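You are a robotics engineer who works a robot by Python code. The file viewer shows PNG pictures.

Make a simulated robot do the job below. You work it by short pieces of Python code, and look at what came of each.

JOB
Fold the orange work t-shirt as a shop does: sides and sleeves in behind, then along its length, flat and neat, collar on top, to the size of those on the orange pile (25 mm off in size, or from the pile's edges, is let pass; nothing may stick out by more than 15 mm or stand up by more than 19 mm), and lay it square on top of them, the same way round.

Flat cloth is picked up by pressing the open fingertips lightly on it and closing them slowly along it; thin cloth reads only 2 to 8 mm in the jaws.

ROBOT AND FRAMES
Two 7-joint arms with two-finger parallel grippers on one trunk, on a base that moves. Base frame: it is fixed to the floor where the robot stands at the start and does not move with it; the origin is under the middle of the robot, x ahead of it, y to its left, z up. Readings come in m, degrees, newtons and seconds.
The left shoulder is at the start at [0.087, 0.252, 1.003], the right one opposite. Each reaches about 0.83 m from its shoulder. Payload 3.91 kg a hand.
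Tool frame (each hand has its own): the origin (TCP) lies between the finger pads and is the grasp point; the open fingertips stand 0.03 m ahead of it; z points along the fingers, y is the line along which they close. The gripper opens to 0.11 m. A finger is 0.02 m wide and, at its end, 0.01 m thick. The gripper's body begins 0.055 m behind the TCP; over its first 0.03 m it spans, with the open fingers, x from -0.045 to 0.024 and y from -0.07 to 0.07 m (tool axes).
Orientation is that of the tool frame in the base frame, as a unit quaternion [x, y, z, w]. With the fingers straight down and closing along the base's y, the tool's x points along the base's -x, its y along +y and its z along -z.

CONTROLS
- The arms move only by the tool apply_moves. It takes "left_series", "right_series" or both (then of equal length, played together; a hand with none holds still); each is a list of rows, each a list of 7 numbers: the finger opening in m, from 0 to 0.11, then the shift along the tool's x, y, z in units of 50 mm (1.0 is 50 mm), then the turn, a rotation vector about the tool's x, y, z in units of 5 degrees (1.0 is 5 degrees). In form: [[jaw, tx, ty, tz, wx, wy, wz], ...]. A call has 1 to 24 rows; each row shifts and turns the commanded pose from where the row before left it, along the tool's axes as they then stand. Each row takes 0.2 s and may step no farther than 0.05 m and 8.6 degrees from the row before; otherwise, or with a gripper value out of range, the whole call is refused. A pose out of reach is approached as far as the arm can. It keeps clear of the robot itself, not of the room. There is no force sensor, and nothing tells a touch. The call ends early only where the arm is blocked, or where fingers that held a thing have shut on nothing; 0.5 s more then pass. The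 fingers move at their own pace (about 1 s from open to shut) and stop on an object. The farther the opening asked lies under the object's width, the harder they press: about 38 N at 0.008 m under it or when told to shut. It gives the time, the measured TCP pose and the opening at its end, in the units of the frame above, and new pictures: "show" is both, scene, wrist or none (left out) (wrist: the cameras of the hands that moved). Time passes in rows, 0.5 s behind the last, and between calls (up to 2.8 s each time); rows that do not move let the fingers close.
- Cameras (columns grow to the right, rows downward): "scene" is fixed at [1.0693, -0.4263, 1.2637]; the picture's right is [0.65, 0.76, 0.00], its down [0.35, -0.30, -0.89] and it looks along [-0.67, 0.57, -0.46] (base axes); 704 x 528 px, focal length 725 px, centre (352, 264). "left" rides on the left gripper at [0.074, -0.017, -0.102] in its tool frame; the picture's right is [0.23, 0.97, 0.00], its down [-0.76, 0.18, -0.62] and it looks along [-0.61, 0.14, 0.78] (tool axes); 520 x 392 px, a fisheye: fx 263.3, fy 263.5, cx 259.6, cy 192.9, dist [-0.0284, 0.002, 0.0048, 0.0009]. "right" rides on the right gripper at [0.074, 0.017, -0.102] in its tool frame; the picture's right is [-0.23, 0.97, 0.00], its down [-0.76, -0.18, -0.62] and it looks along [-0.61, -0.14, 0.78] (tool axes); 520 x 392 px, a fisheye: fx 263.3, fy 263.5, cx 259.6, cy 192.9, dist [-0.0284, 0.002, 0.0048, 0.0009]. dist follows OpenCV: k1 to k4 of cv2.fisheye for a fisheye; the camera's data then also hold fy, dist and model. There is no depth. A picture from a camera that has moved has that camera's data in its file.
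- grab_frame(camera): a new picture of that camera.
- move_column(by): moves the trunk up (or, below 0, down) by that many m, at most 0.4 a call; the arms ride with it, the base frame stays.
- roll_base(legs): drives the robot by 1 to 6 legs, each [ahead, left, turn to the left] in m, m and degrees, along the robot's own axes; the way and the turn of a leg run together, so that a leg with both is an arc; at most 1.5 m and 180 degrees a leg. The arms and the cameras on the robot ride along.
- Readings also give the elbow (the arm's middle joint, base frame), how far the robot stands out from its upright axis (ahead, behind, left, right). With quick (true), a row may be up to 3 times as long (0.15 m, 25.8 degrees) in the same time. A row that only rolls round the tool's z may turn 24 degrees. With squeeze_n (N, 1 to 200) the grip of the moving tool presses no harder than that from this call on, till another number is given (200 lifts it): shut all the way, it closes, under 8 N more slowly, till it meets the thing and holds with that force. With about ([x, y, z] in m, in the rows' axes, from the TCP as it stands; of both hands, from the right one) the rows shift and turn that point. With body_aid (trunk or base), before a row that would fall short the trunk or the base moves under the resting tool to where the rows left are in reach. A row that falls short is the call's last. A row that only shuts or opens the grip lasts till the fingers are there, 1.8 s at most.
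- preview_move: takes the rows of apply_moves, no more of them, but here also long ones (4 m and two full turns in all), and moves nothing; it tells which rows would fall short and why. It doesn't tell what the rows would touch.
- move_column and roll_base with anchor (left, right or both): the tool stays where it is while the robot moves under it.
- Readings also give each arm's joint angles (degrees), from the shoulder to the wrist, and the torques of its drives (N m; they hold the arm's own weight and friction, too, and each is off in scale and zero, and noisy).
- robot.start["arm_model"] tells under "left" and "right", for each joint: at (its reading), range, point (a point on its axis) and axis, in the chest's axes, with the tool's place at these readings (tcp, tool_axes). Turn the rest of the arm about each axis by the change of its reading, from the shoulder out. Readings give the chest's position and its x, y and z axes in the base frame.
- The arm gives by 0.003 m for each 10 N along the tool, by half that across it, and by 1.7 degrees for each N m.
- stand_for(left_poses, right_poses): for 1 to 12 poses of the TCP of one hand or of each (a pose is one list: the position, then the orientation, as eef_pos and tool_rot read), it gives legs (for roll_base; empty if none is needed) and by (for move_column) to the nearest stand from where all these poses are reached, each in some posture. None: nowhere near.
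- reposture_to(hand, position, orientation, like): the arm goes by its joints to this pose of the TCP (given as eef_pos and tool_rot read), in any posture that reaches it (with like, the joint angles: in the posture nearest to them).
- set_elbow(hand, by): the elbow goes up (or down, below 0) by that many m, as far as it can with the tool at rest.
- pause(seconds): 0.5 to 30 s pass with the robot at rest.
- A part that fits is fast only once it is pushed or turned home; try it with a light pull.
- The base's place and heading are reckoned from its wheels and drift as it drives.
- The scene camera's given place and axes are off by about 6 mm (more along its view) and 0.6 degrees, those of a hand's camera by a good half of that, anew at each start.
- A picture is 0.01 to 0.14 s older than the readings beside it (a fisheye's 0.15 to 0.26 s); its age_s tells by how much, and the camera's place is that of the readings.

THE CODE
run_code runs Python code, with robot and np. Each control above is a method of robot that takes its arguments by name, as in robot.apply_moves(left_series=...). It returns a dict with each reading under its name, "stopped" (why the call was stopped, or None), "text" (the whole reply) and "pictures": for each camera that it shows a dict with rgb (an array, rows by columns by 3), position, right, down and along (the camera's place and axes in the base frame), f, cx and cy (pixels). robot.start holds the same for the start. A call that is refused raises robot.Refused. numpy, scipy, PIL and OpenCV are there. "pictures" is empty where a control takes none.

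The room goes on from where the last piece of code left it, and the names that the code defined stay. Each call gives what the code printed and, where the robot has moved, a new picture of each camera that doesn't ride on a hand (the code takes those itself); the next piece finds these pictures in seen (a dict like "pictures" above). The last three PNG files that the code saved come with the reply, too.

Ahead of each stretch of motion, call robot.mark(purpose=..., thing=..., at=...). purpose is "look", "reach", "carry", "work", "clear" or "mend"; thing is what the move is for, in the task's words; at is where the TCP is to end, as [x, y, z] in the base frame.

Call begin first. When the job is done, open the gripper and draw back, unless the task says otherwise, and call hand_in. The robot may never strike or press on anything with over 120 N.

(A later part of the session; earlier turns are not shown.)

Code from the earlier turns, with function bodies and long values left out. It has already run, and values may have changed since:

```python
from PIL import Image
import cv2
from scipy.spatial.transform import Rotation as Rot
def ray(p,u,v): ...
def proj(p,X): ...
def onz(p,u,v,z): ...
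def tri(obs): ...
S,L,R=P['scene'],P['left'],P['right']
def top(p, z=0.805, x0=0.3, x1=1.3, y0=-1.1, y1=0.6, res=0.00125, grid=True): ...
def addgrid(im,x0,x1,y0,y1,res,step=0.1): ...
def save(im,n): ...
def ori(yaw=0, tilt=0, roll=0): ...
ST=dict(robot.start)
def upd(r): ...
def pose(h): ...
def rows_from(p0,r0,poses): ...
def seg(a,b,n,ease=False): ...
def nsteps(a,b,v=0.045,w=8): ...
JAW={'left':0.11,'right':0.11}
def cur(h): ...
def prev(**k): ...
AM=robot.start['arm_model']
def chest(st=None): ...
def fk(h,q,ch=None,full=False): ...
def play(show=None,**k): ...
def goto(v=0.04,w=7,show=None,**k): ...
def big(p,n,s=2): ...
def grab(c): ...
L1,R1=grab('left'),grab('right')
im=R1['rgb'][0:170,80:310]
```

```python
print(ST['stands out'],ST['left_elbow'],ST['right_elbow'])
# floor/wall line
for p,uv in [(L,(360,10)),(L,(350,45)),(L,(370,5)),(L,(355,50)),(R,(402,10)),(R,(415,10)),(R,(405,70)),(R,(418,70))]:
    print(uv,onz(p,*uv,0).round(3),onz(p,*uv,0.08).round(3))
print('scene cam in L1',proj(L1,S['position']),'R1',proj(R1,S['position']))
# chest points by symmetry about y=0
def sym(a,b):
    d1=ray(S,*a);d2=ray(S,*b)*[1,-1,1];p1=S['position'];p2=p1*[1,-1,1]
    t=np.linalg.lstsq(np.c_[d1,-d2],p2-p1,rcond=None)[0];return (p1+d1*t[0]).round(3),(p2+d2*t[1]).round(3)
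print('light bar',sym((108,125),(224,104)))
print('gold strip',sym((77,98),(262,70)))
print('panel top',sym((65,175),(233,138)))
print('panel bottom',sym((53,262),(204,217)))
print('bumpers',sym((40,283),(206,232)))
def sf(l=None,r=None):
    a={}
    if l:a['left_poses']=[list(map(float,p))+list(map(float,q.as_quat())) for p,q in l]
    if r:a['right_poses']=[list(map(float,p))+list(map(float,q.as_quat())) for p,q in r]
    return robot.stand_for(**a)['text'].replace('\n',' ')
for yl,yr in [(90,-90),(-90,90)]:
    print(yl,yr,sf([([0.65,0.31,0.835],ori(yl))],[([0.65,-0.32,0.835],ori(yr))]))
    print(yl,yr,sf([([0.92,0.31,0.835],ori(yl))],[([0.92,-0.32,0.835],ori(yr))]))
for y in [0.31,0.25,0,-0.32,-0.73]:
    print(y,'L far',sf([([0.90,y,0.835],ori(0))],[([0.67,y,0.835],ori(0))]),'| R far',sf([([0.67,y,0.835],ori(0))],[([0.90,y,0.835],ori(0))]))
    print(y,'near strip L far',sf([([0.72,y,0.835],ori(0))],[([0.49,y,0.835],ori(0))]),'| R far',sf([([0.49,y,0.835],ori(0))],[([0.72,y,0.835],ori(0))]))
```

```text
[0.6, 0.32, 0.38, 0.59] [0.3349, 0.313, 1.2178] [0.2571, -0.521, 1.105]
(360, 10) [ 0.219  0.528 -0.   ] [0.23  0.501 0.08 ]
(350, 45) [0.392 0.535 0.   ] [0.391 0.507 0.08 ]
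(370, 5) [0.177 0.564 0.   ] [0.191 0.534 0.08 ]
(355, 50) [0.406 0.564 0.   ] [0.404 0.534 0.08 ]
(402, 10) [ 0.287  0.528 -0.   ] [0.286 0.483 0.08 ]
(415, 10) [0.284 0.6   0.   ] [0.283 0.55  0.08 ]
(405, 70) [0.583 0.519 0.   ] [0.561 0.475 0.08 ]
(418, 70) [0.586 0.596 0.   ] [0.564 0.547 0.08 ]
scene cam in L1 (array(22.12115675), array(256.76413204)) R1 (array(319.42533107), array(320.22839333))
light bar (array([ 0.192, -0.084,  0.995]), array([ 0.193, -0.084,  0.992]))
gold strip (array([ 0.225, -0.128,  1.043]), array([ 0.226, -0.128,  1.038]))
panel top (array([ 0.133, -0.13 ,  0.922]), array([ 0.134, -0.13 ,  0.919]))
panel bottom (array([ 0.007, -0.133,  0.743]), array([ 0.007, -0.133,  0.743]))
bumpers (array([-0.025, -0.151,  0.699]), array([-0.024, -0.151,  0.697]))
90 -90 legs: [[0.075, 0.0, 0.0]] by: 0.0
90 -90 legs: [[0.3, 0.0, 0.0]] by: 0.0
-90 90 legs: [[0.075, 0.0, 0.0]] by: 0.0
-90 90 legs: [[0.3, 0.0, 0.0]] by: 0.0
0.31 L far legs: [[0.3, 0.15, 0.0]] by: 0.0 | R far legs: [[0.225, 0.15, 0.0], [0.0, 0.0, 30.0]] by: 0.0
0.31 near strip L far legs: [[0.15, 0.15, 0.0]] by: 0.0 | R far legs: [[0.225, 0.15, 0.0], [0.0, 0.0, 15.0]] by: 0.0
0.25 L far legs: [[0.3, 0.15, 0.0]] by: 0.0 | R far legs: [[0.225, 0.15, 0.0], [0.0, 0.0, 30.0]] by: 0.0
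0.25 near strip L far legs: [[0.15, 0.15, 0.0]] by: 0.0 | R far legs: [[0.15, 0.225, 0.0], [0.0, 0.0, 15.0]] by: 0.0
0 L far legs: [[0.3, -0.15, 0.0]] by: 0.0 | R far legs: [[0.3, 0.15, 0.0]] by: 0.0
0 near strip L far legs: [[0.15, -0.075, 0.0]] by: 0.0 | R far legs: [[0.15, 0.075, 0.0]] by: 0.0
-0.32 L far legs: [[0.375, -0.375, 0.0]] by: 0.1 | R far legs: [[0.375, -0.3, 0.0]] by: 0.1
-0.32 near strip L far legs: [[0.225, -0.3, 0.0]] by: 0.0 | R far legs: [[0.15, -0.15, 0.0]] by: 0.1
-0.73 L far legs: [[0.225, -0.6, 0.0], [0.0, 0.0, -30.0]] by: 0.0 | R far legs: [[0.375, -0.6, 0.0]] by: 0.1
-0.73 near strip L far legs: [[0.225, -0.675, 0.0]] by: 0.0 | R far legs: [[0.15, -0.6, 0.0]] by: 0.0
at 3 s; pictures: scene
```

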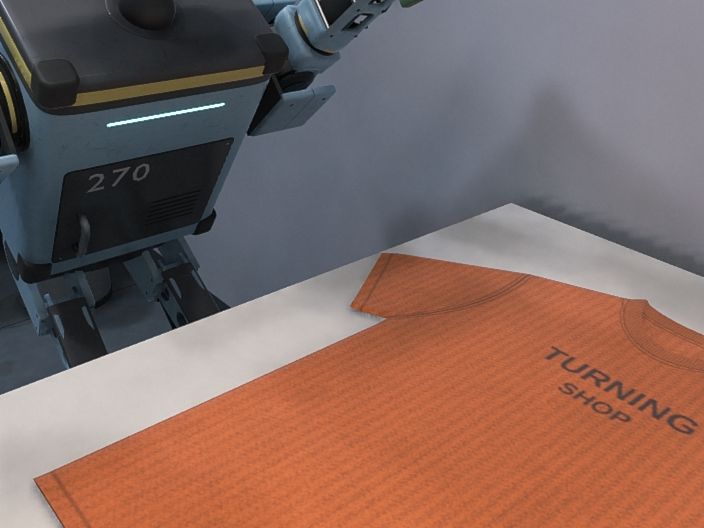

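```python
from scipy.optimize import least_squares
from scipy.ndimage import map_coordinates, gaussian_filter
def orangeness(rgb):
    f=rgb.astype(float); return (f[...,0]-f[...,2])/(f.sum(-1)+30)
def adj(p,dm,dp=None):
    # dm: mount error in the camera's axes (3 m, 3 rad), dp: the same for this pose only
    d=np.array(dm,float)+(0 if dp is None else np.array(dp))
    M=np.c_[p['right'],p['down'],p['along']]
    U,_,Vt=np.linalg.svd(M);M=U@Vt
    M2=M@Rot.from_rotvec(d[3:]).as_matrix()
    q=dict(p);q['position']=p['position']+M@d[:3];q['right'],q['down'],q['along']=M2.T
    return q
def edge_pts(p,A,B,n=14,rng=7,m=0.12):
    # subpixel edge points orange/table near the projected 3D segment
    f=p['rgb'].astype(float); out=[]
    H,W=f.shape[:2]
    for s in np.linspace(m,1-m,n):
        X=A*(1-s)+B*s; u,v=proj(p,X); u2,v2=proj(p,X+(B-A)*0.01)
        if not(rng+2<u<W-rng-2 and rng+2<v<H-rng-2): continue
        t=np.array([u2-u,v2-v]);t/=np.linalg.norm(t);nn=np.array([-t[1],t[0]])
        k=np.arange(-rng,rng+.01,.25)
        pr=np.mean([[map_coordinates(f[...,c],[v+nn[1]*k+t[1]*o,u+nn[0]*k+t[0]*o],order=1) for c in range(3)] for o in(-1,0,1)],0)
        o=(pr[0]-pr[2]); a,b=o[:4].mean(),o[-4:].mean()
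        if max(a,b)<70 or min(a,b)>30: continue
        side=pr[:,:4] if a<b else pr[:,-4:]
        if side.mean()<125: continue
        g=pr[2]; ga,gb=g[:4].mean(),g[-4:].mean()
        o2=(o-a)/(b-a); i=np.argmax(o2>0.5); kk=k[i-1]+.25*(0.5-o2[i-1])/(o2[i]-o2[i-1])
        out.append((u+nn[0]*kk,v+nn[1]*kk))
    return out
# shirt: centre x, y offset fixed by points, angle; half shape (s,y)
def poly(sp,z):
    xc,th=sp[:2]; h=sp[2:].reshape(-1,2); out=[]
    for sg in(-1,1):
        out.append(np.array([[xc+sg*s*np.cos(th)-y*np.sin(th),sg*s*np.sin(th)+y*np.cos(th),z] for s,y in h]))
    return out
sp0=np.array([0.785,0, 0,-0.337, 0.247,-0.337, 0.247,0.08, 0.29,0.062, 0.376,0.195, 0.208,0.30, 0.088,0.345])
views=[('scene',S),('left',L),('right',R),('left',L1),('right',R1)]
def unpack(x):
    z=x[0];sp=x[1:17];mt={'scene':x[17:23],'left':x[23:29],'right':x[29:35]}
    cams=[adj(p,mt[c],None if c=='scene' else x[35+6*(i-1):41+6*(i-1)]) for i,(c,p) in enumerate(views)]
    return z,sp,mt,cams
x=np.r_[0.808,sp0,np.zeros(18+24)]
sig=np.r_[[.005]*3,[.008]*3,[.003]*3,[.005]*3,[.003]*3,[.005]*3,([.002]*3+[.004]*3)*4]
for it in range(3):
    z,sp,mt,cams=unpack(x); obs=[]
    for i,c in enumerate(cams):
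        for sg,pl in enumerate(poly(sp,z)):
            for e in range(len(pl)-1):
                n=int(np.clip(np.linalg.norm(pl[e]-pl[e+1])/0.02,3,14))
                for u,v in edge_pts(c,pl[e],pl[e+1],n,rng=(10 if it==0 else 5),m=0.25 if e==2 else 0.12): obs.append((i,sg,e,u,v))
    dirs=[]
    for i,sg,e,u,v in obs:
        p=views[i][1]; d=ray(p,u,v); dirs.append(np.linalg.solve(np.c_[p['right'],p['down'],p['along']],d))
    dirs=np.array(dirs); O=np.array(obs)[:,:3].astype(int)
    def res(x):
        z,sp,mt,cams=unpack(x); pls=np.array(poly(sp,z))
        Ms=np.array([np.c_[c['right'],c['down'],c['along']] for c in cams]);Cs=np.array([c['position'] for c in cams]);fs=np.array([c['f'] for c in cams])
        d=np.einsum('nij,nj->ni',Ms[O[:,0]],dirs);C=Cs[O[:,0]]
        n=np.cross(pls[O[:,1],O[:,2]]-C,pls[O[:,1],O[:,2]+1]-C);n/=np.linalg.norm(n,axis=1)[:,None]
        return np.r_[(d*n).sum(1)*fs[O[:,0]]/0.7,x[17:]/sig,(x[1:17]-sp0)/0.03,x[3]/1e-4]
    sol=least_squares(res,x,loss='soft_l1',x_scale=0.01);x=sol.x
    rr=res(x)[:len(O)]*0.7
    print(len(O),[ (int((O[:,0]==i).sum()),round(rr[O[:,0]==i].std(),2)) for i in range(5)])
z,sp,mt,cams=unpack(x)
cov=np.linalg.inv(sol.jac.T@sol.jac)
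print('z',z,np.sqrt(cov[0,0]));print(sp[:2],sp[2:].reshape(-1,2).round(4));print({k:v.round(4) for k,v in mt.items()})
XBA=x.copy();ZT=z;MT=mt;SP=sp
Sc,Lc,Rc,L1c,R1c=cams
save(top(L1c,z=0.838,x0=0.55,x1=1.05,y0=-0.85,y1=-0.3,res=0.0006),'a.png')
save(top(R1c,z=0.838,x0=0.55,x1=1.05,y0=-0.85,y1=-0.3,res=0.0006),'b.png')
save(top(Rc,z=0.838,x0=0.55,x1=1.05,y0=-0.85,y1=-0.3,res=0.0006),'c.png')
```

```text
222 [(34, np.float64(0.23)), (53, np.float64(0.2)), (35, np.float64(0.19)), (56, np.float64(0.19)), (44, np.float64(0.24))]
239 [(36, np.float64(0.2)), (56, np.float64(0.19)), (37, np.float64(0.14)), (61, np.float64(0.19)), (49, np.float64(0.2))]
239 [(36, np.float64(0.19)), (56, np.float64(0.19)), (36, np.float64(0.14)), (61, np.float64(0.18)), (50, np.float64(0.19))]
z 0.8055427418370801 0.004357368944720221
[0.78823033 0.00112009] [[-0.     -0.3312]
 [ 0.2471 -0.3301]
 [ 0.2475  0.0844]
 [ 0.2958  0.0638]
 [ 0.3829  0.1998]
 [ 0.2163  0.3043]
 [ 0.0904  0.3515]]
{'scene': array([-0.001 ,  0.0003, -0.0009, -0.0009,  0.0046, -0.0155]), 'left': array([ 0.0004, -0.0048,  0.0045,  0.0042,  0.005 ,  0.004 ]), 'right': array([ 0.0001,  0.0042, -0.0025, -0.0034, -0.0008,  0.0041])}
at 3 s; pictures: a.png, b.png, c.png
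```

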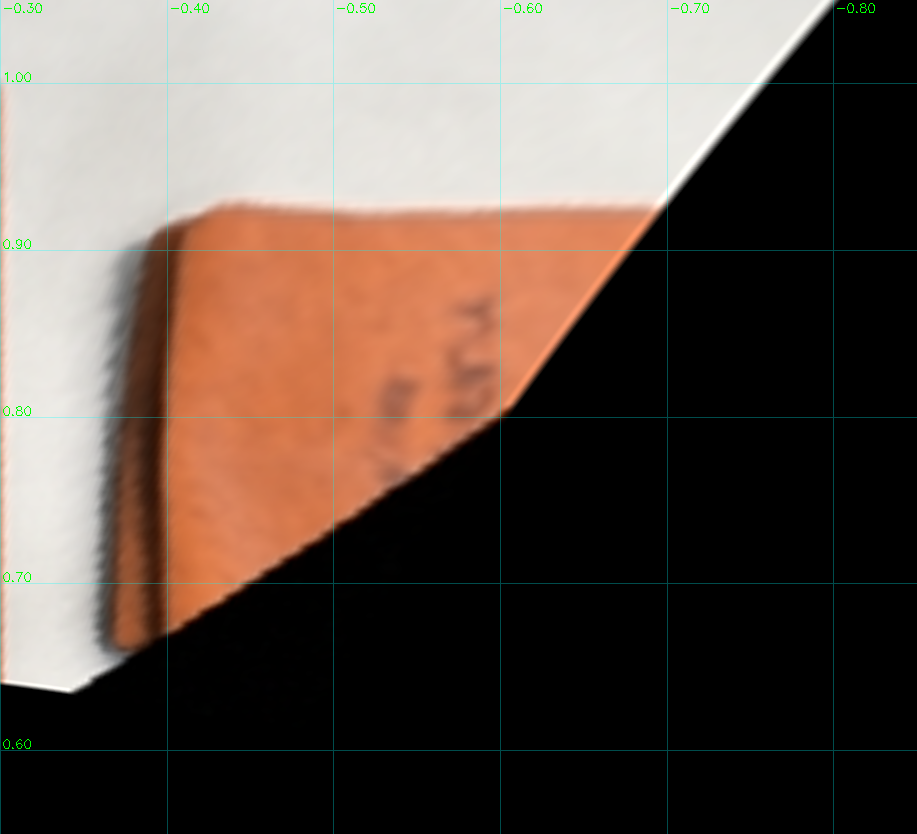

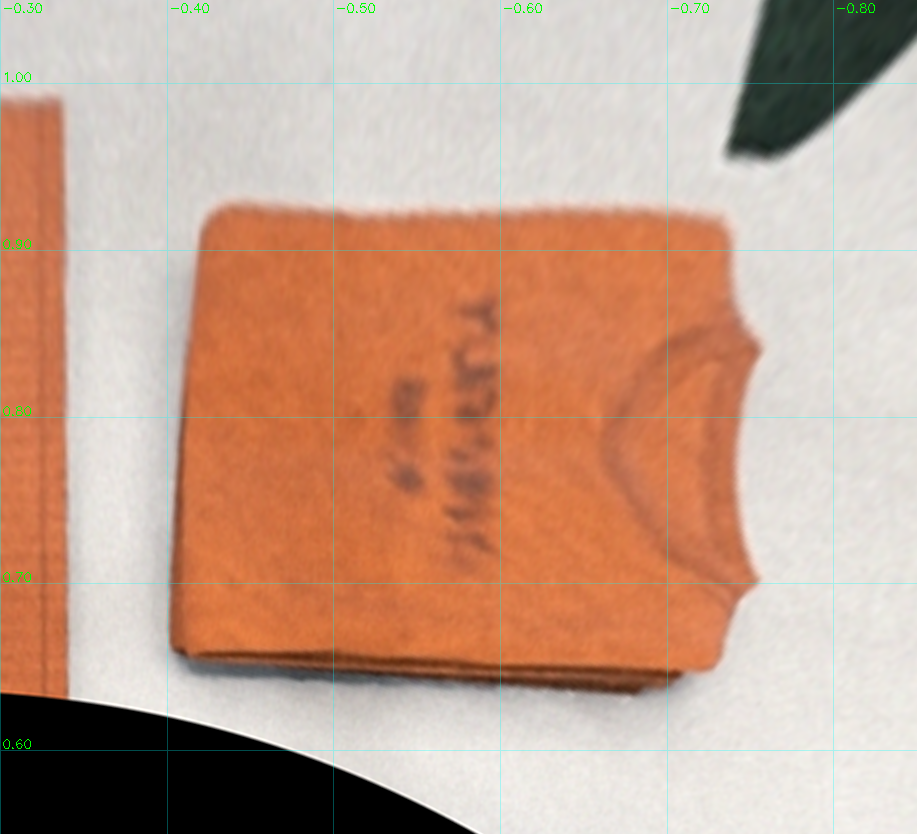

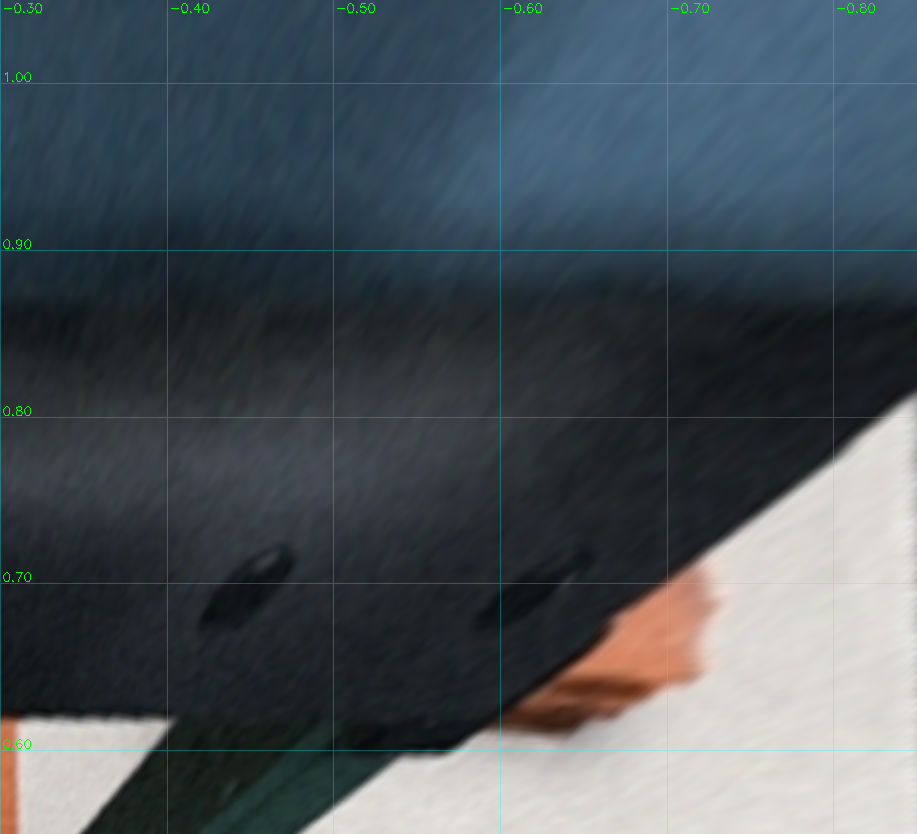

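```python
def ik_path(h,q,poses,ch=None,sub=3,kn=0.0):
    q=np.array(q,float); lo,hi=np.array(AM[h]['range']).T; out=[]
    for p,r,*_ in poses:
        for it in range(30):
            tcp,T,pts,axs=fk(h,q,ch,True)
            e=np.r_[np.asarray(p)-tcp,0.3*(r*Rot.from_matrix(T).inv()).as_rotvec()]
            if np.linalg.norm(e)<3e-4: break
            J=np.array([np.r_[np.cross(a,tcp-pt),0.3*a] for pt,a in zip(pts,axs)]).T
            w=np.ones(7)
            for k in range(3):
                dq=np.degrees(w*(J.T@np.linalg.solve((J*w)@J.T+1e-4*np.eye(6),e)))
                hit=((q+dq>hi-3)&(dq>0))|((q+dq<lo+3)&(dq<0))
                if not (hit&(w>0)).any(): break
                w[hit]=0
            q=q+dq*min(1,5/np.abs(dq).max())
        out.append((q.copy(),pts[3],np.linalg.norm(e)))
    return out
def showik(h,path,q=None,ch=None,every=3):
    o=ik_path(h,ST[h+'_joint angles'] if q is None else q,path,ch)
    for i,(q,el,e) in enumerate(o):
        if i%every==0 or i==len(o)-1: print(h,i,np.round(path[i][0],3),q.round(0),'elbow',el.round(3),'err',round(e,4))
    return o[-1][0]
# check against the move made
st0=robot.start
showik('left',seg((np.array(st0['left_eef_pos']),Rot.from_quat(st0['left_tool_rot']),.11),cur('left'),10),st0['left_joint angles'],every=20);print(ST['left_joint angles'])
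showik('right',seg((np.array(st0['right_eef_pos']),Rot.from_quat(st0['right_tool_rot']),.11),cur('right'),10),st0['right_joint angles'],every=20);print(ST['right_joint angles'])
for yw in(-90,90):
    print('yaw',yw)
    showik('left',seg(cur('left'),([0.653,0.317,0.87],ori(yw),.06),12))
    showik('right',seg(cur('right'),([0.653,-0.313,0.87],ori(-yw),.06),12))
    prev(left=seg(cur('left'),([0.653,0.317,0.835],ori(yw),.06),14),right=seg(cur('right'),([0.653,-0.313,0.835],ori(-yw),.06),14))
```

```text
left 0 [0.465 0.151 1.06 ] [ 158.   35.  -88.  101.  -62.  103. -111.] elbow [0.33  0.419 1.159] err 0.0
left 9 [0.579 0.1   1.2  ] [ 167.   16.  -88.   65.  -79.  102. -130.] elbow [0.335 0.312 1.219] err 0.0
[166.4, 15.6, -87.9, 64.7, -79.0, 101.9, -129.5]
right 0 [ 0.364 -0.159  1.057] [156.  41. -76. 120. -55. 106. -94.] elbow [ 0.317 -0.447  1.147] err 0.0001
right 9 [ 0.56  -0.451  1.15 ] [ 158.   59.  -79.   78.  -91.  105. -161.] elbow [ 0.251 -0.522  1.112] err 0.0
[154.2, 58.5, -73.4, 78.2, -93.0, 106.8, -160.8]
yaw -90
left 0 [0.586 0.118 1.172] [ 163.   20.  -88.   70.  -79.  100. -136.] elbow [0.342 0.338 1.202] err 0.0001
left 3 [0.604 0.172 1.09 ] [ 154.   30.  -88.   78.  -79.   97. -161.] elbow [0.352 0.394 1.15 ] err 0.0003
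left 6 [0.622 0.227 1.008] [ 143.   39.  -83.   97.  -86.   97. -161.] elbow [0.351 0.439 1.088] err 0.0996
left 9 [0.641 0.281 0.925] [ 140.   45.  -83.  111.  -86.   97. -161.] elbow [0.336 0.465 1.072] err 0.2182
left 11 [0.653 0.317 0.87 ] [ 140.   47.  -83.  121.  -86.   97. -161.] elbow [0.326 0.476 1.069] err 0.3051
right 0 [ 0.567 -0.439  1.126] [ 151.   59.  -74.   79.  -91.  105. -167.] elbow [ 0.262 -0.521  1.097] err 0.0
right 3 [ 0.591 -0.405  1.056] [ 139.   59.  -70.   93.  -91.  102. -167.] elbow [ 0.271 -0.523  1.068] err 0.0659
right 6 [ 0.614 -0.37   0.986] [ 139.   55.  -81.  104.  -92.   96. -167.] elbow [ 0.294 -0.509  1.055] err 0.1365
right 9 [ 0.637 -0.336  0.917] [ 137.   49.  -83.  111.  -92.   98. -167.] elbow [ 0.323 -0.483  1.053] err 0.2136
right 11 [ 0.653 -0.313  0.87 ] [ 135.   44.  -88.  116.  -96.   97. -167.] elbow [ 0.343 -0.462  1.046] err 0.262
left hand would fall short: row 7, 8, 9, 10, 11, 12, 13, 14 (row 7: joint 7 at its end (1 is at the shoulder); short by 0.022 m and 5.0 degrees; another posture of the arm reaches the last pose; with body_aid the robot looks for a place from which the rows are in reach)
right hand would fall short: row 3, 4, 5, 6, 7, 8, 9, 10, 11, 12, 13, 14 (row 3: joint 7 at its end (1 is at the shoulder); short by 0.014 m and 4.0 degrees; another posture of the arm reaches the last pose; with body_aid the robot looks for a place from which the rows are in reach)
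yaw 90
left 0 [0.586 0.118 1.172] [ 165.   19.  -90.   69.  -79.  101. -122.] elbow [0.34  0.33  1.207] err 0.0002
left 3 [0.604 0.172 1.09 ] [ 159.   26.  -95.   76.  -80.   99. -101.] elbow [0.35  0.372 1.171] err 0.0001
left 6 [0.622 0.227 1.008] [152.  32. -99.  77. -80.  96. -83.] elbow [0.356 0.403 1.131] err 0.0
left 9 [0.641 0.281 0.925] [ 144.   36. -103.   72.  -80.   92.  -70.] elbow [0.361 0.423 1.089] err 0.0
left 11 [0.653 0.317 0.87 ] [ 139.   37. -104.   65.  -78.   89.  -63.] elbow [0.365 0.428 1.06 ] err 0.0
right 0 [ 0.567 -0.439  1.126] [ 152.   58.  -75.   81.  -94.  106. -151.] elbow [ 0.263 -0.519  1.099] err 0.0003
right 3 [ 0.591 -0.405  1.056] [ 146.   55.  -78.   84.  -95.  105. -123.] elbow [ 0.288 -0.507  1.082] err 0.0003
right 6 [ 0.614 -0.37   0.986] [139.  49. -81.  81. -95. 103. -97.] elbow [ 0.32  -0.484  1.063] err 0.0002
right 9 [ 0.637 -0.336  0.917] [132.  42. -83.  73. -94. 101. -75.] elbow [ 0.351 -0.454  1.038] err 0.0001
right 11 [ 0.653 -0.313  0.87 ] [128.  37. -83.  65. -92.  98. -62.] elbow [ 0.37  -0.429  1.017] err 0.0001
every row is in reach
at 3 s; pictures: scene
```

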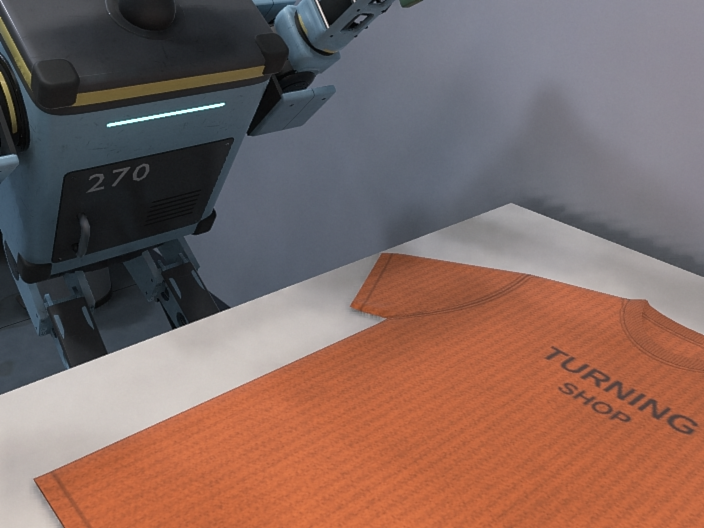

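```python
def swivel(h,p,r,q0,ch=None):
    # all postures along the self-motion from q0
    lo,hi=np.array(AM[h]['range']).T; outs=[]
    q0=ik_path(h,q0,[(p,r)],ch)[0]
    if q0[2]>2e-3: return []
    for sg in(1,-1):
        q=q0[0].copy(); nprev=None; o=[]
        for k in range(70):
            tcp,T,pts,axs=fk(h,q,ch,True)
            J=np.array([np.r_[np.cross(a,tcp-pt),0.3*a] for pt,a in zip(pts,axs)]).T
            e=np.r_[np.asarray(p)-tcp,0.3*(r*Rot.from_matrix(T).inv()).as_rotvec()]
            n=np.linalg.svd(J)[2][-1]
            if nprev is None: n=n*sg*np.sign(n[2])
            elif n@nprev<0: n=-n
            nprev=n; o.append((q.copy(),pts[3]))
            q=q+4*n+np.degrees(np.linalg.pinv(J)@e)
            if (q>hi-2).any() or (q<lo+2).any(): break
        outs=o[::-1] if sg==1 else outs+o[1:]
    return outs
qp=[139,37,-104,65,-78,89,-63]
for p,t in [([0.653,0.317,0.835],0),([0.653,0.317,0.9],0),([0.62,0.317,1.05],0),([0.55,0.317,0.95],0),([0.53,0.317,1.0],0),([0.55,0.367,1.0],0),([0.6,0.317,1.1],25),([0.65,0.317,1.2],35)]:
    o=swivel('left',p,ori(90,t),qp)
    print(p,t)
    if o:
        b=max(o,key=lambda a:a[1][2]); print('   highest',b[0].round(0),b[1].round(3),' widest',max(a[1][1] for a in o).round(3))
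```

```text
[0.653, 0.317, 0.835] 0
   highest [ 153.   27. -143.   66.  -49.   68.  -71.] [0.368 0.389 1.12 ]  widest 0.434
[0.653, 0.317, 0.9] 0
   highest [ 159.   26. -145.   63.  -45.   75.  -74.] [0.357 0.381 1.151]  widest 0.428
[0.62, 0.317, 1.05] 0
   highest [ 167.   29. -129.   59.  -52.   96.  -71.] [0.326 0.395 1.188]  widest 0.416
[0.55, 0.317, 0.95] 0
   highest [ 167.   46. -128.   92.  -62.   85.  -54.] [0.285 0.474 1.155]  widest 0.494
[0.53, 0.317, 1.0] 0
   highest [ 167.   49. -117.   93.  -64.   95.  -52.] [0.274 0.486 1.151]  widest 0.495
[0.55, 0.367, 1.0] 0
   highest [ 166.   51. -119.   85.  -66.   96.  -61.] [0.272 0.493 1.143]  widest 0.502
[0.6, 0.317, 1.1] 25
   highest [ 167.   47. -105.   85.  -78.   88.  -54.] [0.278 0.475 1.163]  widest 0.478
[0.65, 0.317, 1.2] 35
   highest [168.  36. -98.  62. -83.  89. -64.] [0.303 0.424 1.191]  widest 0.425
at 3 s; pictures: none, as the robot has not moved
```

```python
CH0=chest(robot.start)
def chat(bx,by,hd=0):
    Rz=Rot.from_euler('z',hd,degrees=True).as_matrix()
    return Rz@CH0[0]+[bx,by,0],Rz@CH0[1]
def chain(wps,v=0.04,w=7):
    out=[]
    for a,b in zip(wps[:-1],wps[1:]): out+=seg(a,b,nsteps(a,b,v,w))
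    return out
ch=chat(0.02,-0.14)
for h,y,yw in[('left',0.317,90),('right',-0.313,-90)]:
    p0,r0=pose(h); p0=p0+[0.02,-0.14,0]
    q=showik(h,chain([(p0,r0,0),([0.653,y,0.9],ori(yw),0),([0.653,y,0.835],ori(yw),0)]),ch=ch,every=30)
    for tl in(55,75):
        q2=showik(h,chain([([0.653,y,0.835],ori(yw),0),([0.62,y,1.05],ori(yw,20),0),([0.5,y,1.25],ori(yw,tl*0.85),0),([0.40,y,1.30],ori(yw,tl),0),([0.68,y,1.07],ori(yw,20),0)]),q=q,ch=ch,every=3)
```

```text
left 0 [ 0.603 -0.014  1.179] [ 165.   20.  -89.   69.  -79.  102. -123.] elbow [0.357 0.195 1.209] err 0.0001
left 15 [0.653 0.317 0.835] [ 136.   49. -105.   60.  -80.   87.  -80.] elbow [0.346 0.343 1.038] err 0.0
left 0 [0.648 0.317 0.871] [ 140.   52. -105.   66.  -81.   87.  -77.] elbow [0.33  0.356 1.052] err 0.0
left 3 [0.631 0.317 0.978] [ 151.   57. -101.   74.  -83.   91.  -73.] elbow [0.294 0.376 1.086] err 0.0
left 6 [0.6   0.317 1.083] [162.  61. -97.  81. -85.  94. -71.] elbow [0.26  0.389 1.11 ] err 0.0
left 9 [0.54  0.317 1.183] [167.  66. -83.  88. -89. 100. -68.] elbow [0.227 0.404 1.112] err 0.0002
left 12 [0.467 0.317 1.267] [167.  67. -63.  92. -93. 109. -66.] elbow [0.216 0.407 1.115] err 0.0001
left 15 [0.428 0.317 1.277] [167.  71. -59.  98. -91. 109. -64.] elbow [0.198 0.418 1.102] err 0.0147
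left 18 [0.512 0.317 1.208] [159.  66. -66.  91. -93. 107. -67.] elbow [0.233 0.406 1.099] err 0.0
left 21 [0.596 0.317 1.139] [151.  59. -72.  78. -96. 103. -72.] elbow [0.28  0.382 1.096] err 0.0
left 24 [0.68  0.317 1.07 ] [146.  45. -77.  53. -98. 100. -83.] elbow [0.346 0.326 1.097] err 0.0
left 0 [0.648 0.317 0.871] [ 140.   52. -105.   66.  -81.   87.  -77.] elbow [0.33  0.356 1.052] err 0.0
left 3 [0.631 0.317 0.978] [ 151.   57. -101.   74.  -83.   91.  -73.] elbow [0.294 0.376 1.086] err 0.0
left 6 [0.603 0.317 1.079] [161.  62. -97.  82. -86.  92. -70.] elbow [0.256 0.393 1.105] err 0.0001
left 9 [0.551 0.317 1.164] [165.  71. -84.  96. -92.  90. -66.] elbow [0.211 0.417 1.092] err 0.0
left 12 [0.5   0.317 1.25 ] [165.  75. -70. 102. -97.  88. -64.] elbow [0.188 0.426 1.082] err 0.0
left 15 [0.4   0.317 1.3  ] [166.  80. -54. 110. -95.  94. -62.] elbow [0.159 0.435 1.07 ] err 0.0
left 18 [0.484 0.317 1.231] [158.  75. -61. 104. -95.  95. -63.] elbow [0.191 0.428 1.073] err 0.0
left 21 [0.568 0.317 1.162] [152.  66. -68.  90. -96.  97. -68.] elbow [0.245 0.406 1.082] err 0.0
left 24 [0.652 0.317 1.093] [147.  52. -75.  66. -97.  99. -77.] elbow [0.317 0.356 1.092] err 0.0
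left 25 [0.68  0.317 1.07 ] [146.  45. -77.  53. -98. 100. -83.] elbow [0.346 0.326 1.097] err 0.0003
right 0 [ 0.585 -0.571  1.132] [ 153.   58.  -74.   81.  -93.  107. -151.] elbow [ 0.284 -0.658  1.102] err 0.0
right 15 [ 0.653 -0.313  0.835] [125.  26. -85.  72. -92.  94. -44.] elbow [ 0.419 -0.513  1.002] err 0.0
right 0 [ 0.648 -0.313  0.871] [128.  28. -84.  77. -92.  96. -41.] elbow [ 0.414 -0.523  1.019] err 0.0
right 3 [ 0.631 -0.313  0.978] [137.  31. -80.  85. -92.  99. -36.] elbow [ 0.4   -0.539  1.069] err 0.0
right 6 [ 0.6   -0.313  1.083] [147.  33. -75.  91. -92. 103. -33.] elbow [ 0.379 -0.549  1.117] err 0.0
right 9 [ 0.54  -0.313  1.183] [157.  35. -70.  98. -93. 107. -28.] elbow [ 0.347 -0.56   1.164] err 0.0
right 12 [ 0.467 -0.313  1.267] [165.  37. -63. 104. -93. 109. -25.] elbow [ 0.318 -0.569  1.193] err 0.0184
right 15 [ 0.428 -0.313  1.277] [165.  39. -59. 110. -92. 109. -22.] elbow [ 0.31  -0.581  1.189] err 0.0379
right 18 [ 0.512 -0.313  1.208] [160.  35. -68. 101. -92. 109. -26.] elbow [ 0.337 -0.562  1.176] err 0.0
right 21 [ 0.596 -0.313  1.139] [152.  32. -73.  89. -94. 104. -34.] elbow [ 0.371 -0.543  1.142] err 0.0
right 24 [ 0.68  -0.313  1.07 ] [145.  23. -78.  66. -95. 101. -48.] elbow [ 0.405 -0.495  1.115] err 0.0
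right 0 [ 0.648 -0.313  0.871] [128.  28. -84.  77. -92.  96. -41.] elbow [ 0.414 -0.523  1.019] err 0.0
right 3 [ 0.631 -0.313  0.978] [137.  31. -80.  85. -92.  99. -36.] elbow [ 0.4   -0.539  1.069] err 0.0
right 6 [ 0.603 -0.313  1.079] [147.  34. -76.  93. -94. 101. -32.] elbow [ 0.378 -0.553  1.114] err 0.0001
right 9 [ 0.551 -0.313  1.164] [ 155.   38.  -72.  105. -100.  101.  -25.] elbow [ 0.347 -0.574  1.149] err 0.0
right 12 [ 0.5   -0.313  1.25 ] [ 164.   39.  -68.  112. -106.  102.  -23.] elbow [ 0.317 -0.581  1.182] err 0.0
right 15 [ 0.4   -0.313  1.3  ] [ 167.   40.  -55.  122. -107.  110.  -20.] elbow [ 0.299 -0.587  1.194] err 0.0182
right 18 [ 0.484 -0.313  1.231] [ 160.   38.  -63.  114. -103.  108.  -21.] elbow [ 0.328 -0.577  1.171] err 0.0
right 21 [ 0.568 -0.313  1.162] [ 151.   35.  -68.  100. -101.  104.  -29.] elbow [ 0.362 -0.561  1.137] err 0.0
right 24 [ 0.652 -0.313  1.093] [145.  27. -73.  77. -99. 103. -42.] elbow [ 0.396 -0.518  1.113] err 0.0
right 25 [ 0.68  -0.313  1.07 ] [143.  23. -74.  66. -98. 102. -48.] elbow [ 0.408 -0.493  1.107] err 0.0001
at 3 s; pictures: none, as the robot has not moved
```

```python
robot.mark(purpose='reach',thing='orange t-shirt, near fold line at shoulder and hem',at=[0.653,0.317,0.835])
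r=upd(robot.roll_base(legs=[[0.02,-0.14,0]])); print(r['stopped'],ST['robot x, y, heading'])
gl=([0.653,0.315,0.90],ori(90),0.06); gr=([0.653,-0.312,0.90],ori(-90),0.06)
r=goto(left=gl,right=gr)
print(ST['left_elbow'],ST['stands out'])
L2,R2=grab('left'),grab('right');S2=grab('scene')
big(L2,'a.png');big(R2,'b.png')
```

```text
None [0.0199, -0.1424, -0.1]
left at [0.6533 0.3142 0.8999] err mm [ 0.3 -0.8 -0.1] rot err 0.3 open 0.06 q [141.8, 47.6, -104.5, 58.0, -79.4, 93.6, -80.4]
right at [ 0.6529 -0.3123  0.8993] err mm [-0.1 -0.3 -0.7] rot err 0.2 open 0.0597 q [131.3, 24.7, -84.0, 69.7, -88.1, 99.7, -44.4]
t 9.0 chest [0.0907, -0.1421, 1.0145]
[0.3459, 0.3358, 1.064] [0.69, 0.32, 0.55, 0.44]
at 9 s; pictures: scene, a.png, b.png
```

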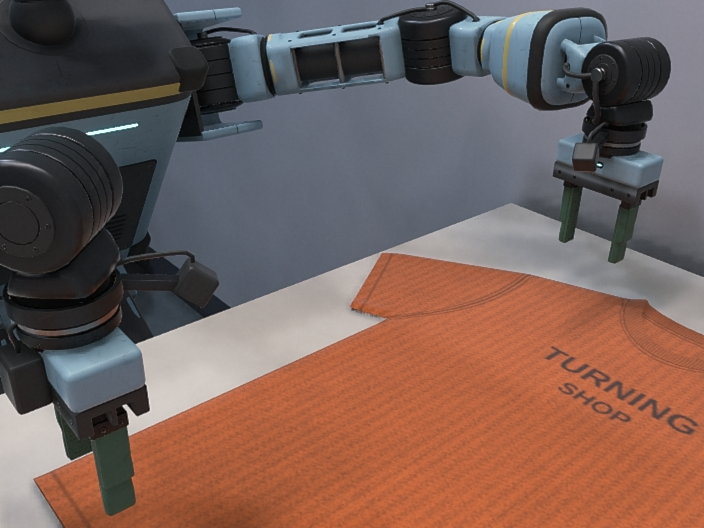

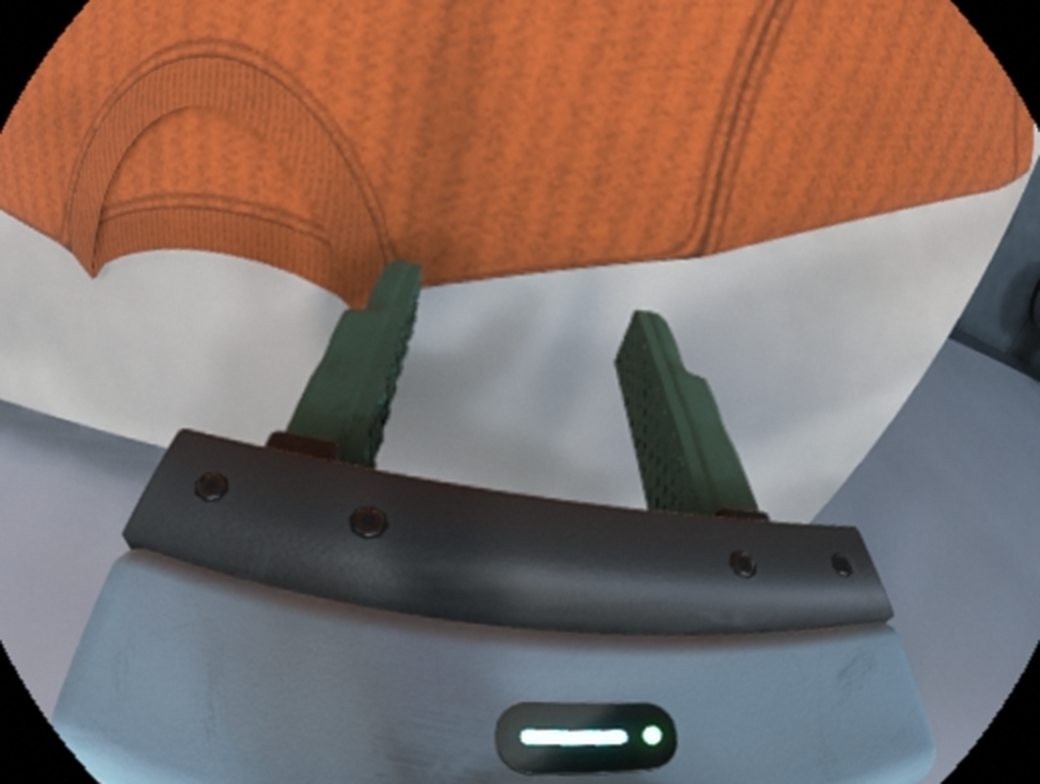

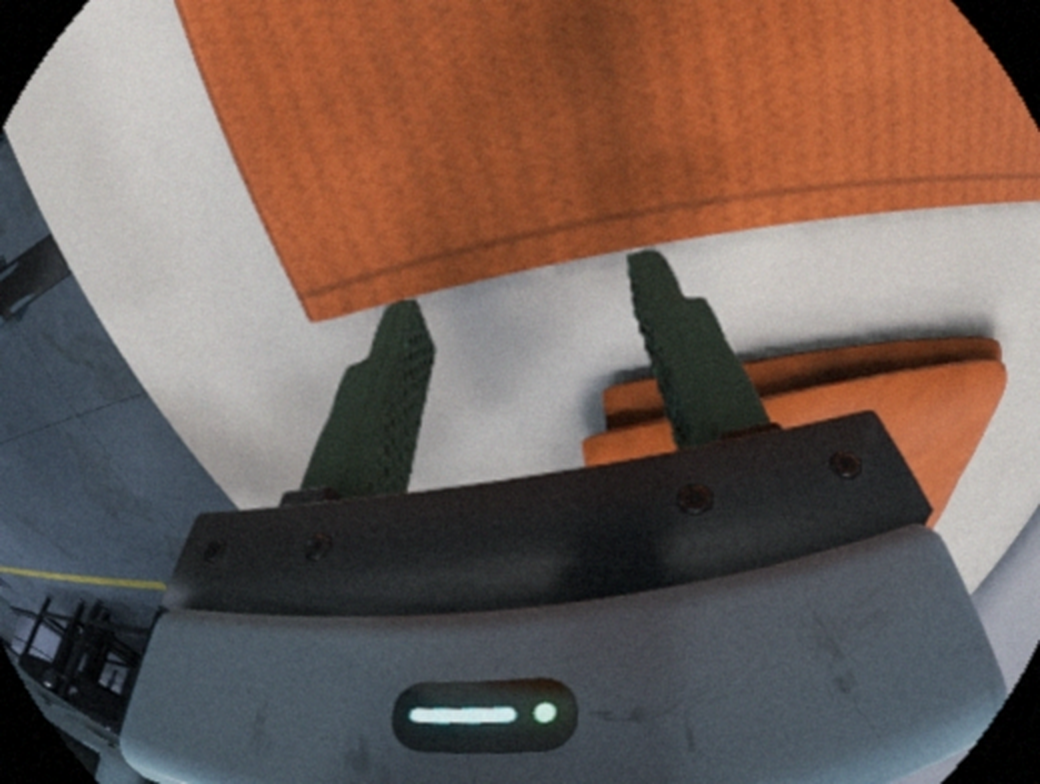

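```python
views=[('scene',S),('left',L),('right',R),('left',L1),('right',R1),('left',L2),('right',R2)]
NV=len(views)
x=np.r_[XBA,np.zeros(12)]
sig=np.r_[[.005]*3,[.008]*3,[.003]*3,[.005]*3,[.003]*3,[.005]*3,([.002]*3+[.004]*3)*4,([.003]*3+[.004]*3)*2]
for it in range(3):
    z,sp,mt,cams=unpack(x); obs=[]
    for i,c in enumerate(cams):
        for sg,pl in enumerate(poly(sp,z)):
            for e in range(len(pl)-1):
                n=int(np.clip(np.linalg.norm(pl[e]-pl[e+1])/0.02,3,14))
                for u,v in edge_pts(c,pl[e],pl[e+1],n,rng=(14 if it==0 and i>4 else 5),m=0.25 if e==2 else 0.12): obs.append((i,sg,e,u,v))
    dirs=[]
    for i,sg,e,u,v in obs:
        p=views[i][1]; d=ray(p,u,v); dirs.append(np.linalg.solve(np.c_[p['right'],p['down'],p['along']],d))
    dirs=np.array(dirs); O=np.array(obs)[:,:3].astype(int)
    sol=least_squares(res,x,loss='soft_l1',x_scale=0.01);x=sol.x
    rr=res(x)[:len(O)]*0.7
    print(len(O),[ (int((O[:,0]==i).sum()),round(float(rr[O[:,0]==i].std()),2)) for i in range(NV)])
z,sp,mt,cams=unpack(x)
cov=np.linalg.inv(sol.jac.T@sol.jac)
print('z',z,np.sqrt(cov[0,0]));print(sp[:2],sp[2:].reshape(-1,2).round(4));print({k:v.round(4) for k,v in mt.items()});print(x[35:].reshape(-1,6).round(4))
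XBA=x.copy();ZT=z;MT=mt;SP=sp
Sc,Lc,Rc,L1c,R1c,L2c,R2c=cams
def cal(c,p): return adj(p,MT[c])
def fingers(h,p,im=None,s=2):
    im=cv2.resize(p['rgb'],None,fx=s,fy=s,interpolation=cv2.INTER_CUBIC) if im is None else im
    t,r=pose(h);o=ST[h+'_opening']/2
    for sg in(-1,1):
        c=[t+r.apply([a,sg*(o+b),0.03]) for a,b in[(-.01,0),(.01,0),(.01,.01),(-.01,.01)]]
        u,v=proj(p,np.array(c)); cv2.polylines(im,[np.int32(np.c_[(u+.5)*s,(v+.5)*s])],True,(0,255,255),1)
    return im
save(np.hstack([fingers('left',cal('left',L2),s=3)[300:700,400:1100],fingers('right',cal('right',R2),s=3)[300:700,450:1150]]),'a.png')
save(fingers('right',cal('scene',S2),fingers('left',cal('scene',S2))),'b.png')
save(np.hstack([top(cal('left',L2),ZT,0.5,0.9,0.15,0.45,0.0005),top(cal('right',R2),ZT,0.5,0.9,-0.5,-0.2,0.0005)]),'c.png')
```

```text
274 [(36, 0.18), (56, 0.18), (36, 0.13), (61, 0.19), (50, 0.2), (15, 0.13), (20, 0.07)]
277 [(36, 0.19), (56, 0.18), (36, 0.13), (61, 0.19), (50, 0.2), (16, 0.09), (22, 0.1)]
277 [(36, 0.19), (56, 0.18), (36, 0.13), (61, 0.19), (50, 0.2), (16, 0.09), (22, 0.1)]
z 0.803563259705783 0.0038849717324380773
[0.79122598 0.00214804] [[-0.     -0.3332]
 [ 0.2477 -0.333 ]
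 [ 0.2484  0.0839]
 [ 0.2969  0.0633]
 [ 0.3845  0.1999]
 [ 0.2167  0.3058]
 [ 0.0909  0.353 ]]
{'scene': array([-0.0013,  0.0022, -0.006 , -0.0016,  0.0053, -0.0175]), 'left': array([-0.0003, -0.0033,  0.0047,  0.0042,  0.0062,  0.0054]), 'right': array([-0.002 ,  0.0033, -0.0024, -0.0052, -0.0013,  0.0052])}
[[-0.001  -0.0014  0.0006  0.001   0.001  -0.0021]
 [-0.0003  0.0007 -0.0002 -0.0027  0.0017 -0.0008]
 [ 0.0004 -0.0008  0.0008  0.0015  0.002   0.0023]
 [ 0.0002  0.0011 -0.0003 -0.0007 -0.001   0.0009]
 [ 0.0008  0.0024 -0.0004 -0.0003 -0.0002  0.0027]
 [-0.0017 -0.0019 -0.0009  0.0007 -0.0015  0.0027]]
at 9 s; pictures: a.png, b.png, c.png
```

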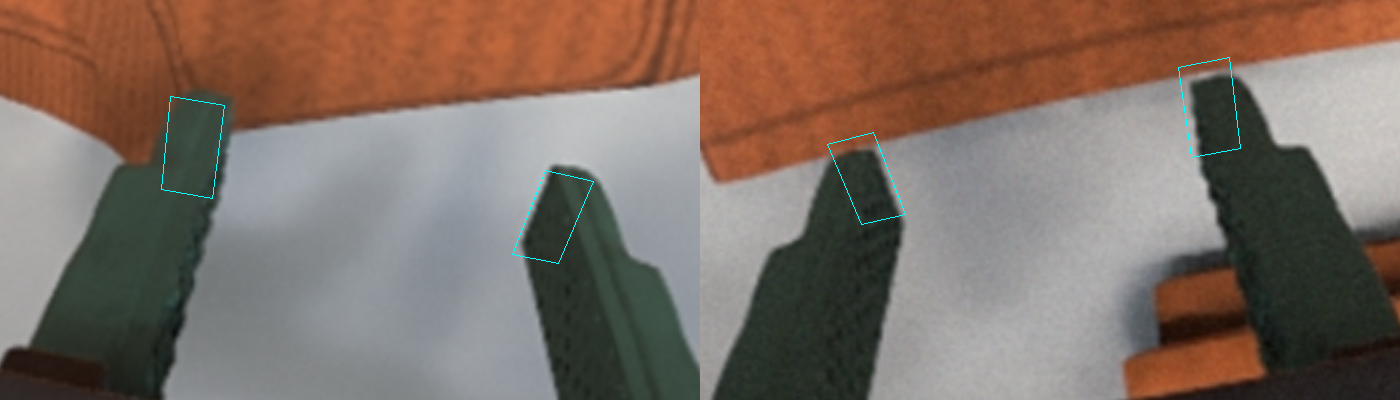

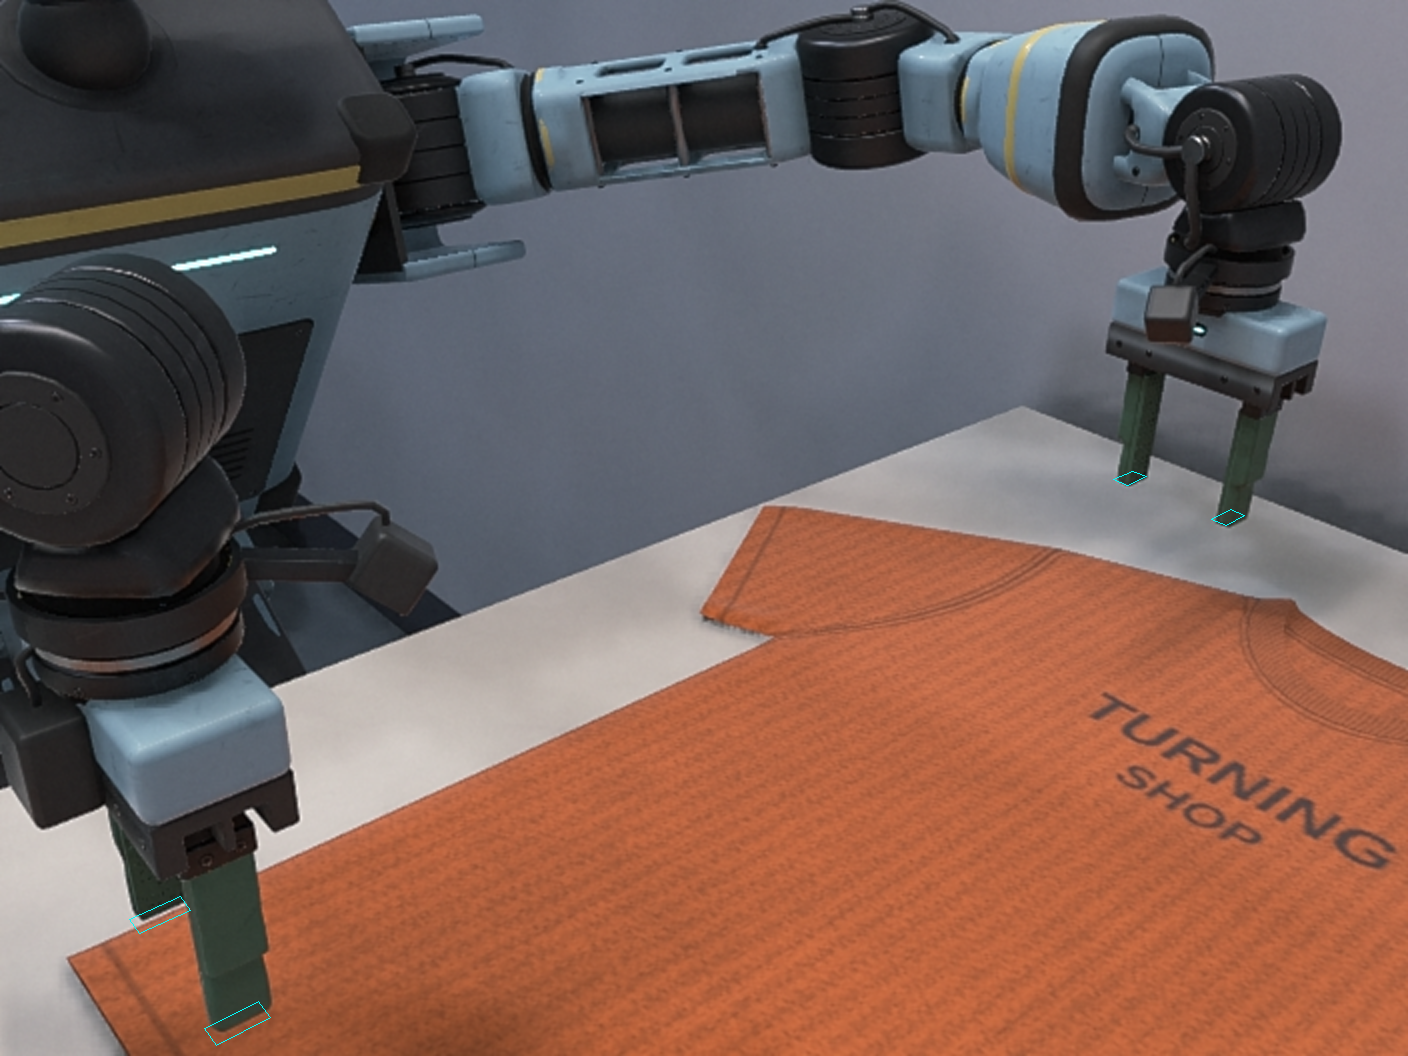

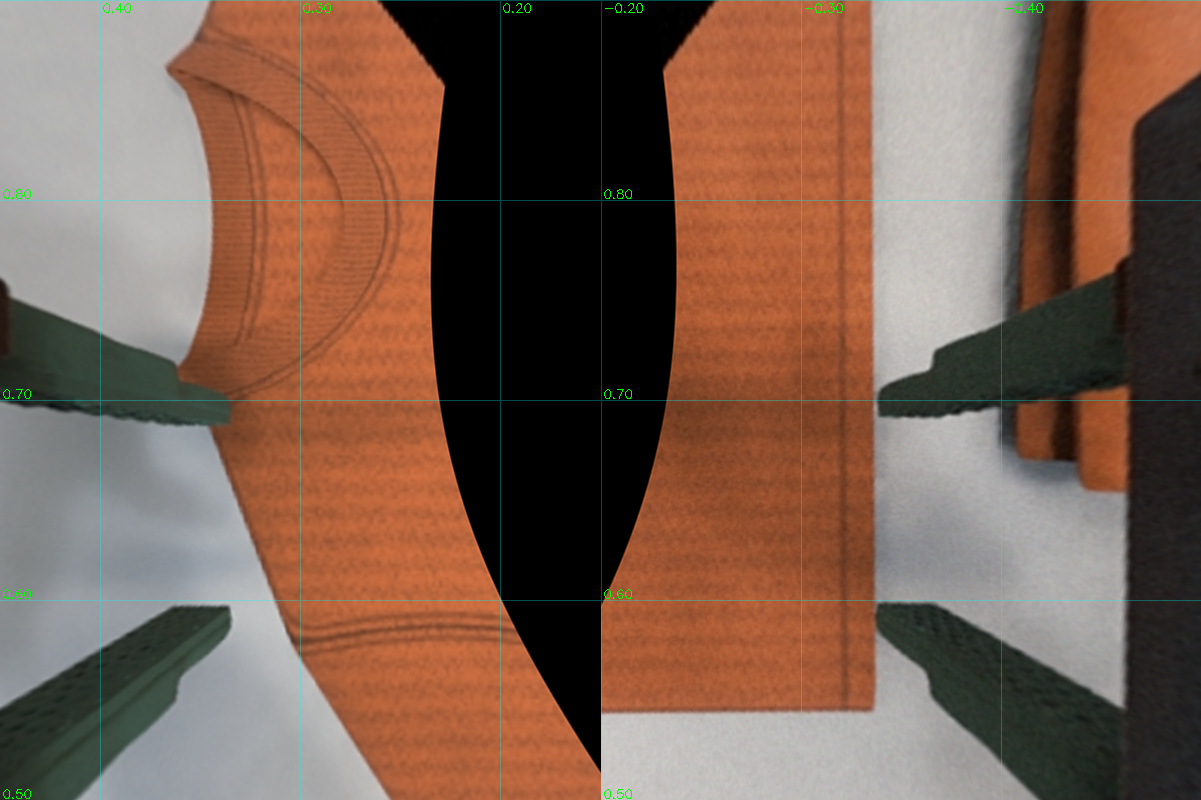

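```python
def tq(): print('tq L',ST['left_joint torques'],'R',ST['right_joint torques'])
tq()
def pth(h,p,r,j,n): return seg(cur(h),(np.array(p),r,j),n,True)
r=play(left=pth('left',[0.656,0.310,0.836],ori(90),0.056,6),right=pth('right',[0.656,-0.318,0.836],ori(-90),0.056,6));tq()
```

```text
tq L [17.26, -3.32, 6.57, -1.34, 0.02, 0.15, -0.07] R [19.81, -0.4, 6.88, 1.24, -0.04, -0.05, 0.09]
left at [0.6559 0.3101 0.8381] err mm [-0.1  0.1  2.1] rot err 0.3 open 0.054 q [135.6, 48.2, -104.6, 60.0, -80.9, 87.3, -79.0]
right at [ 0.6558 -0.3182  0.8366] err mm [-0.2 -0.2  0.6] rot err 0.3 open 0.0566 q [125.7, 26.0, -85.7, 71.2, -91.3, 94.1, -45.4]
t 11.0 chest [0.0906, -0.1421, 1.0145]
tq L [15.75, -1.7, 6.01, -1.25, -0.01, 0.17, -0.03] R [19.8, -0.32, 7.17, 1.32, 0.04, 0.07, 0.19]
at 11 s; pictures: scene
```

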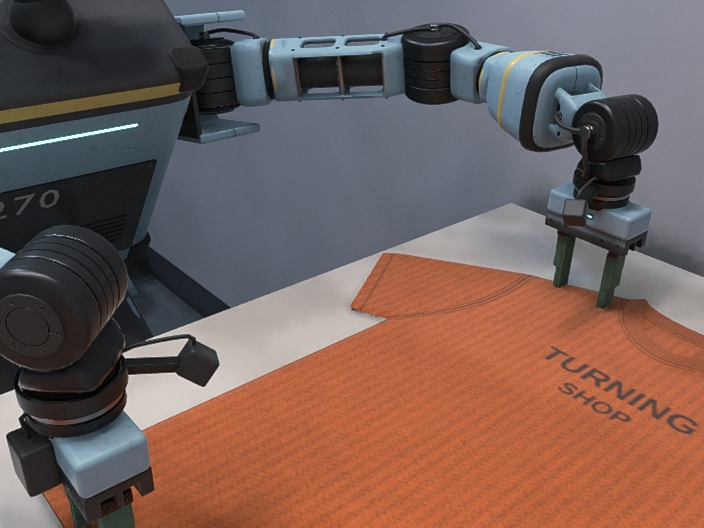

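```python
r=play(right=pth('right',[0.656,-0.318,0.8335],ori(-90),0.056,1));tq()
print(ST['left_eef_pos'])
big(grab('left'),'a.png');big(grab('right'),'b.png')
```

```text
right at [ 0.6563 -0.3178  0.8336] err mm [0.3 0.2 0.1] rot err 0.2 open 0.0566 q [125.4, 25.9, -85.8, 71.0, -91.5, 93.9, -44.9]
t 11.7 chest [0.0905, -0.1421, 1.0145]
tq L [15.78, -2.46, 5.9, -1.48, -0.05, -0.03, 0.06] R [20.11, -0.78, 7.0, 1.28, -0.03, 0.07, 0.13]
[0.656, 0.3103, 0.8382]
at 12 s; pictures: scene, a.png, b.png
```

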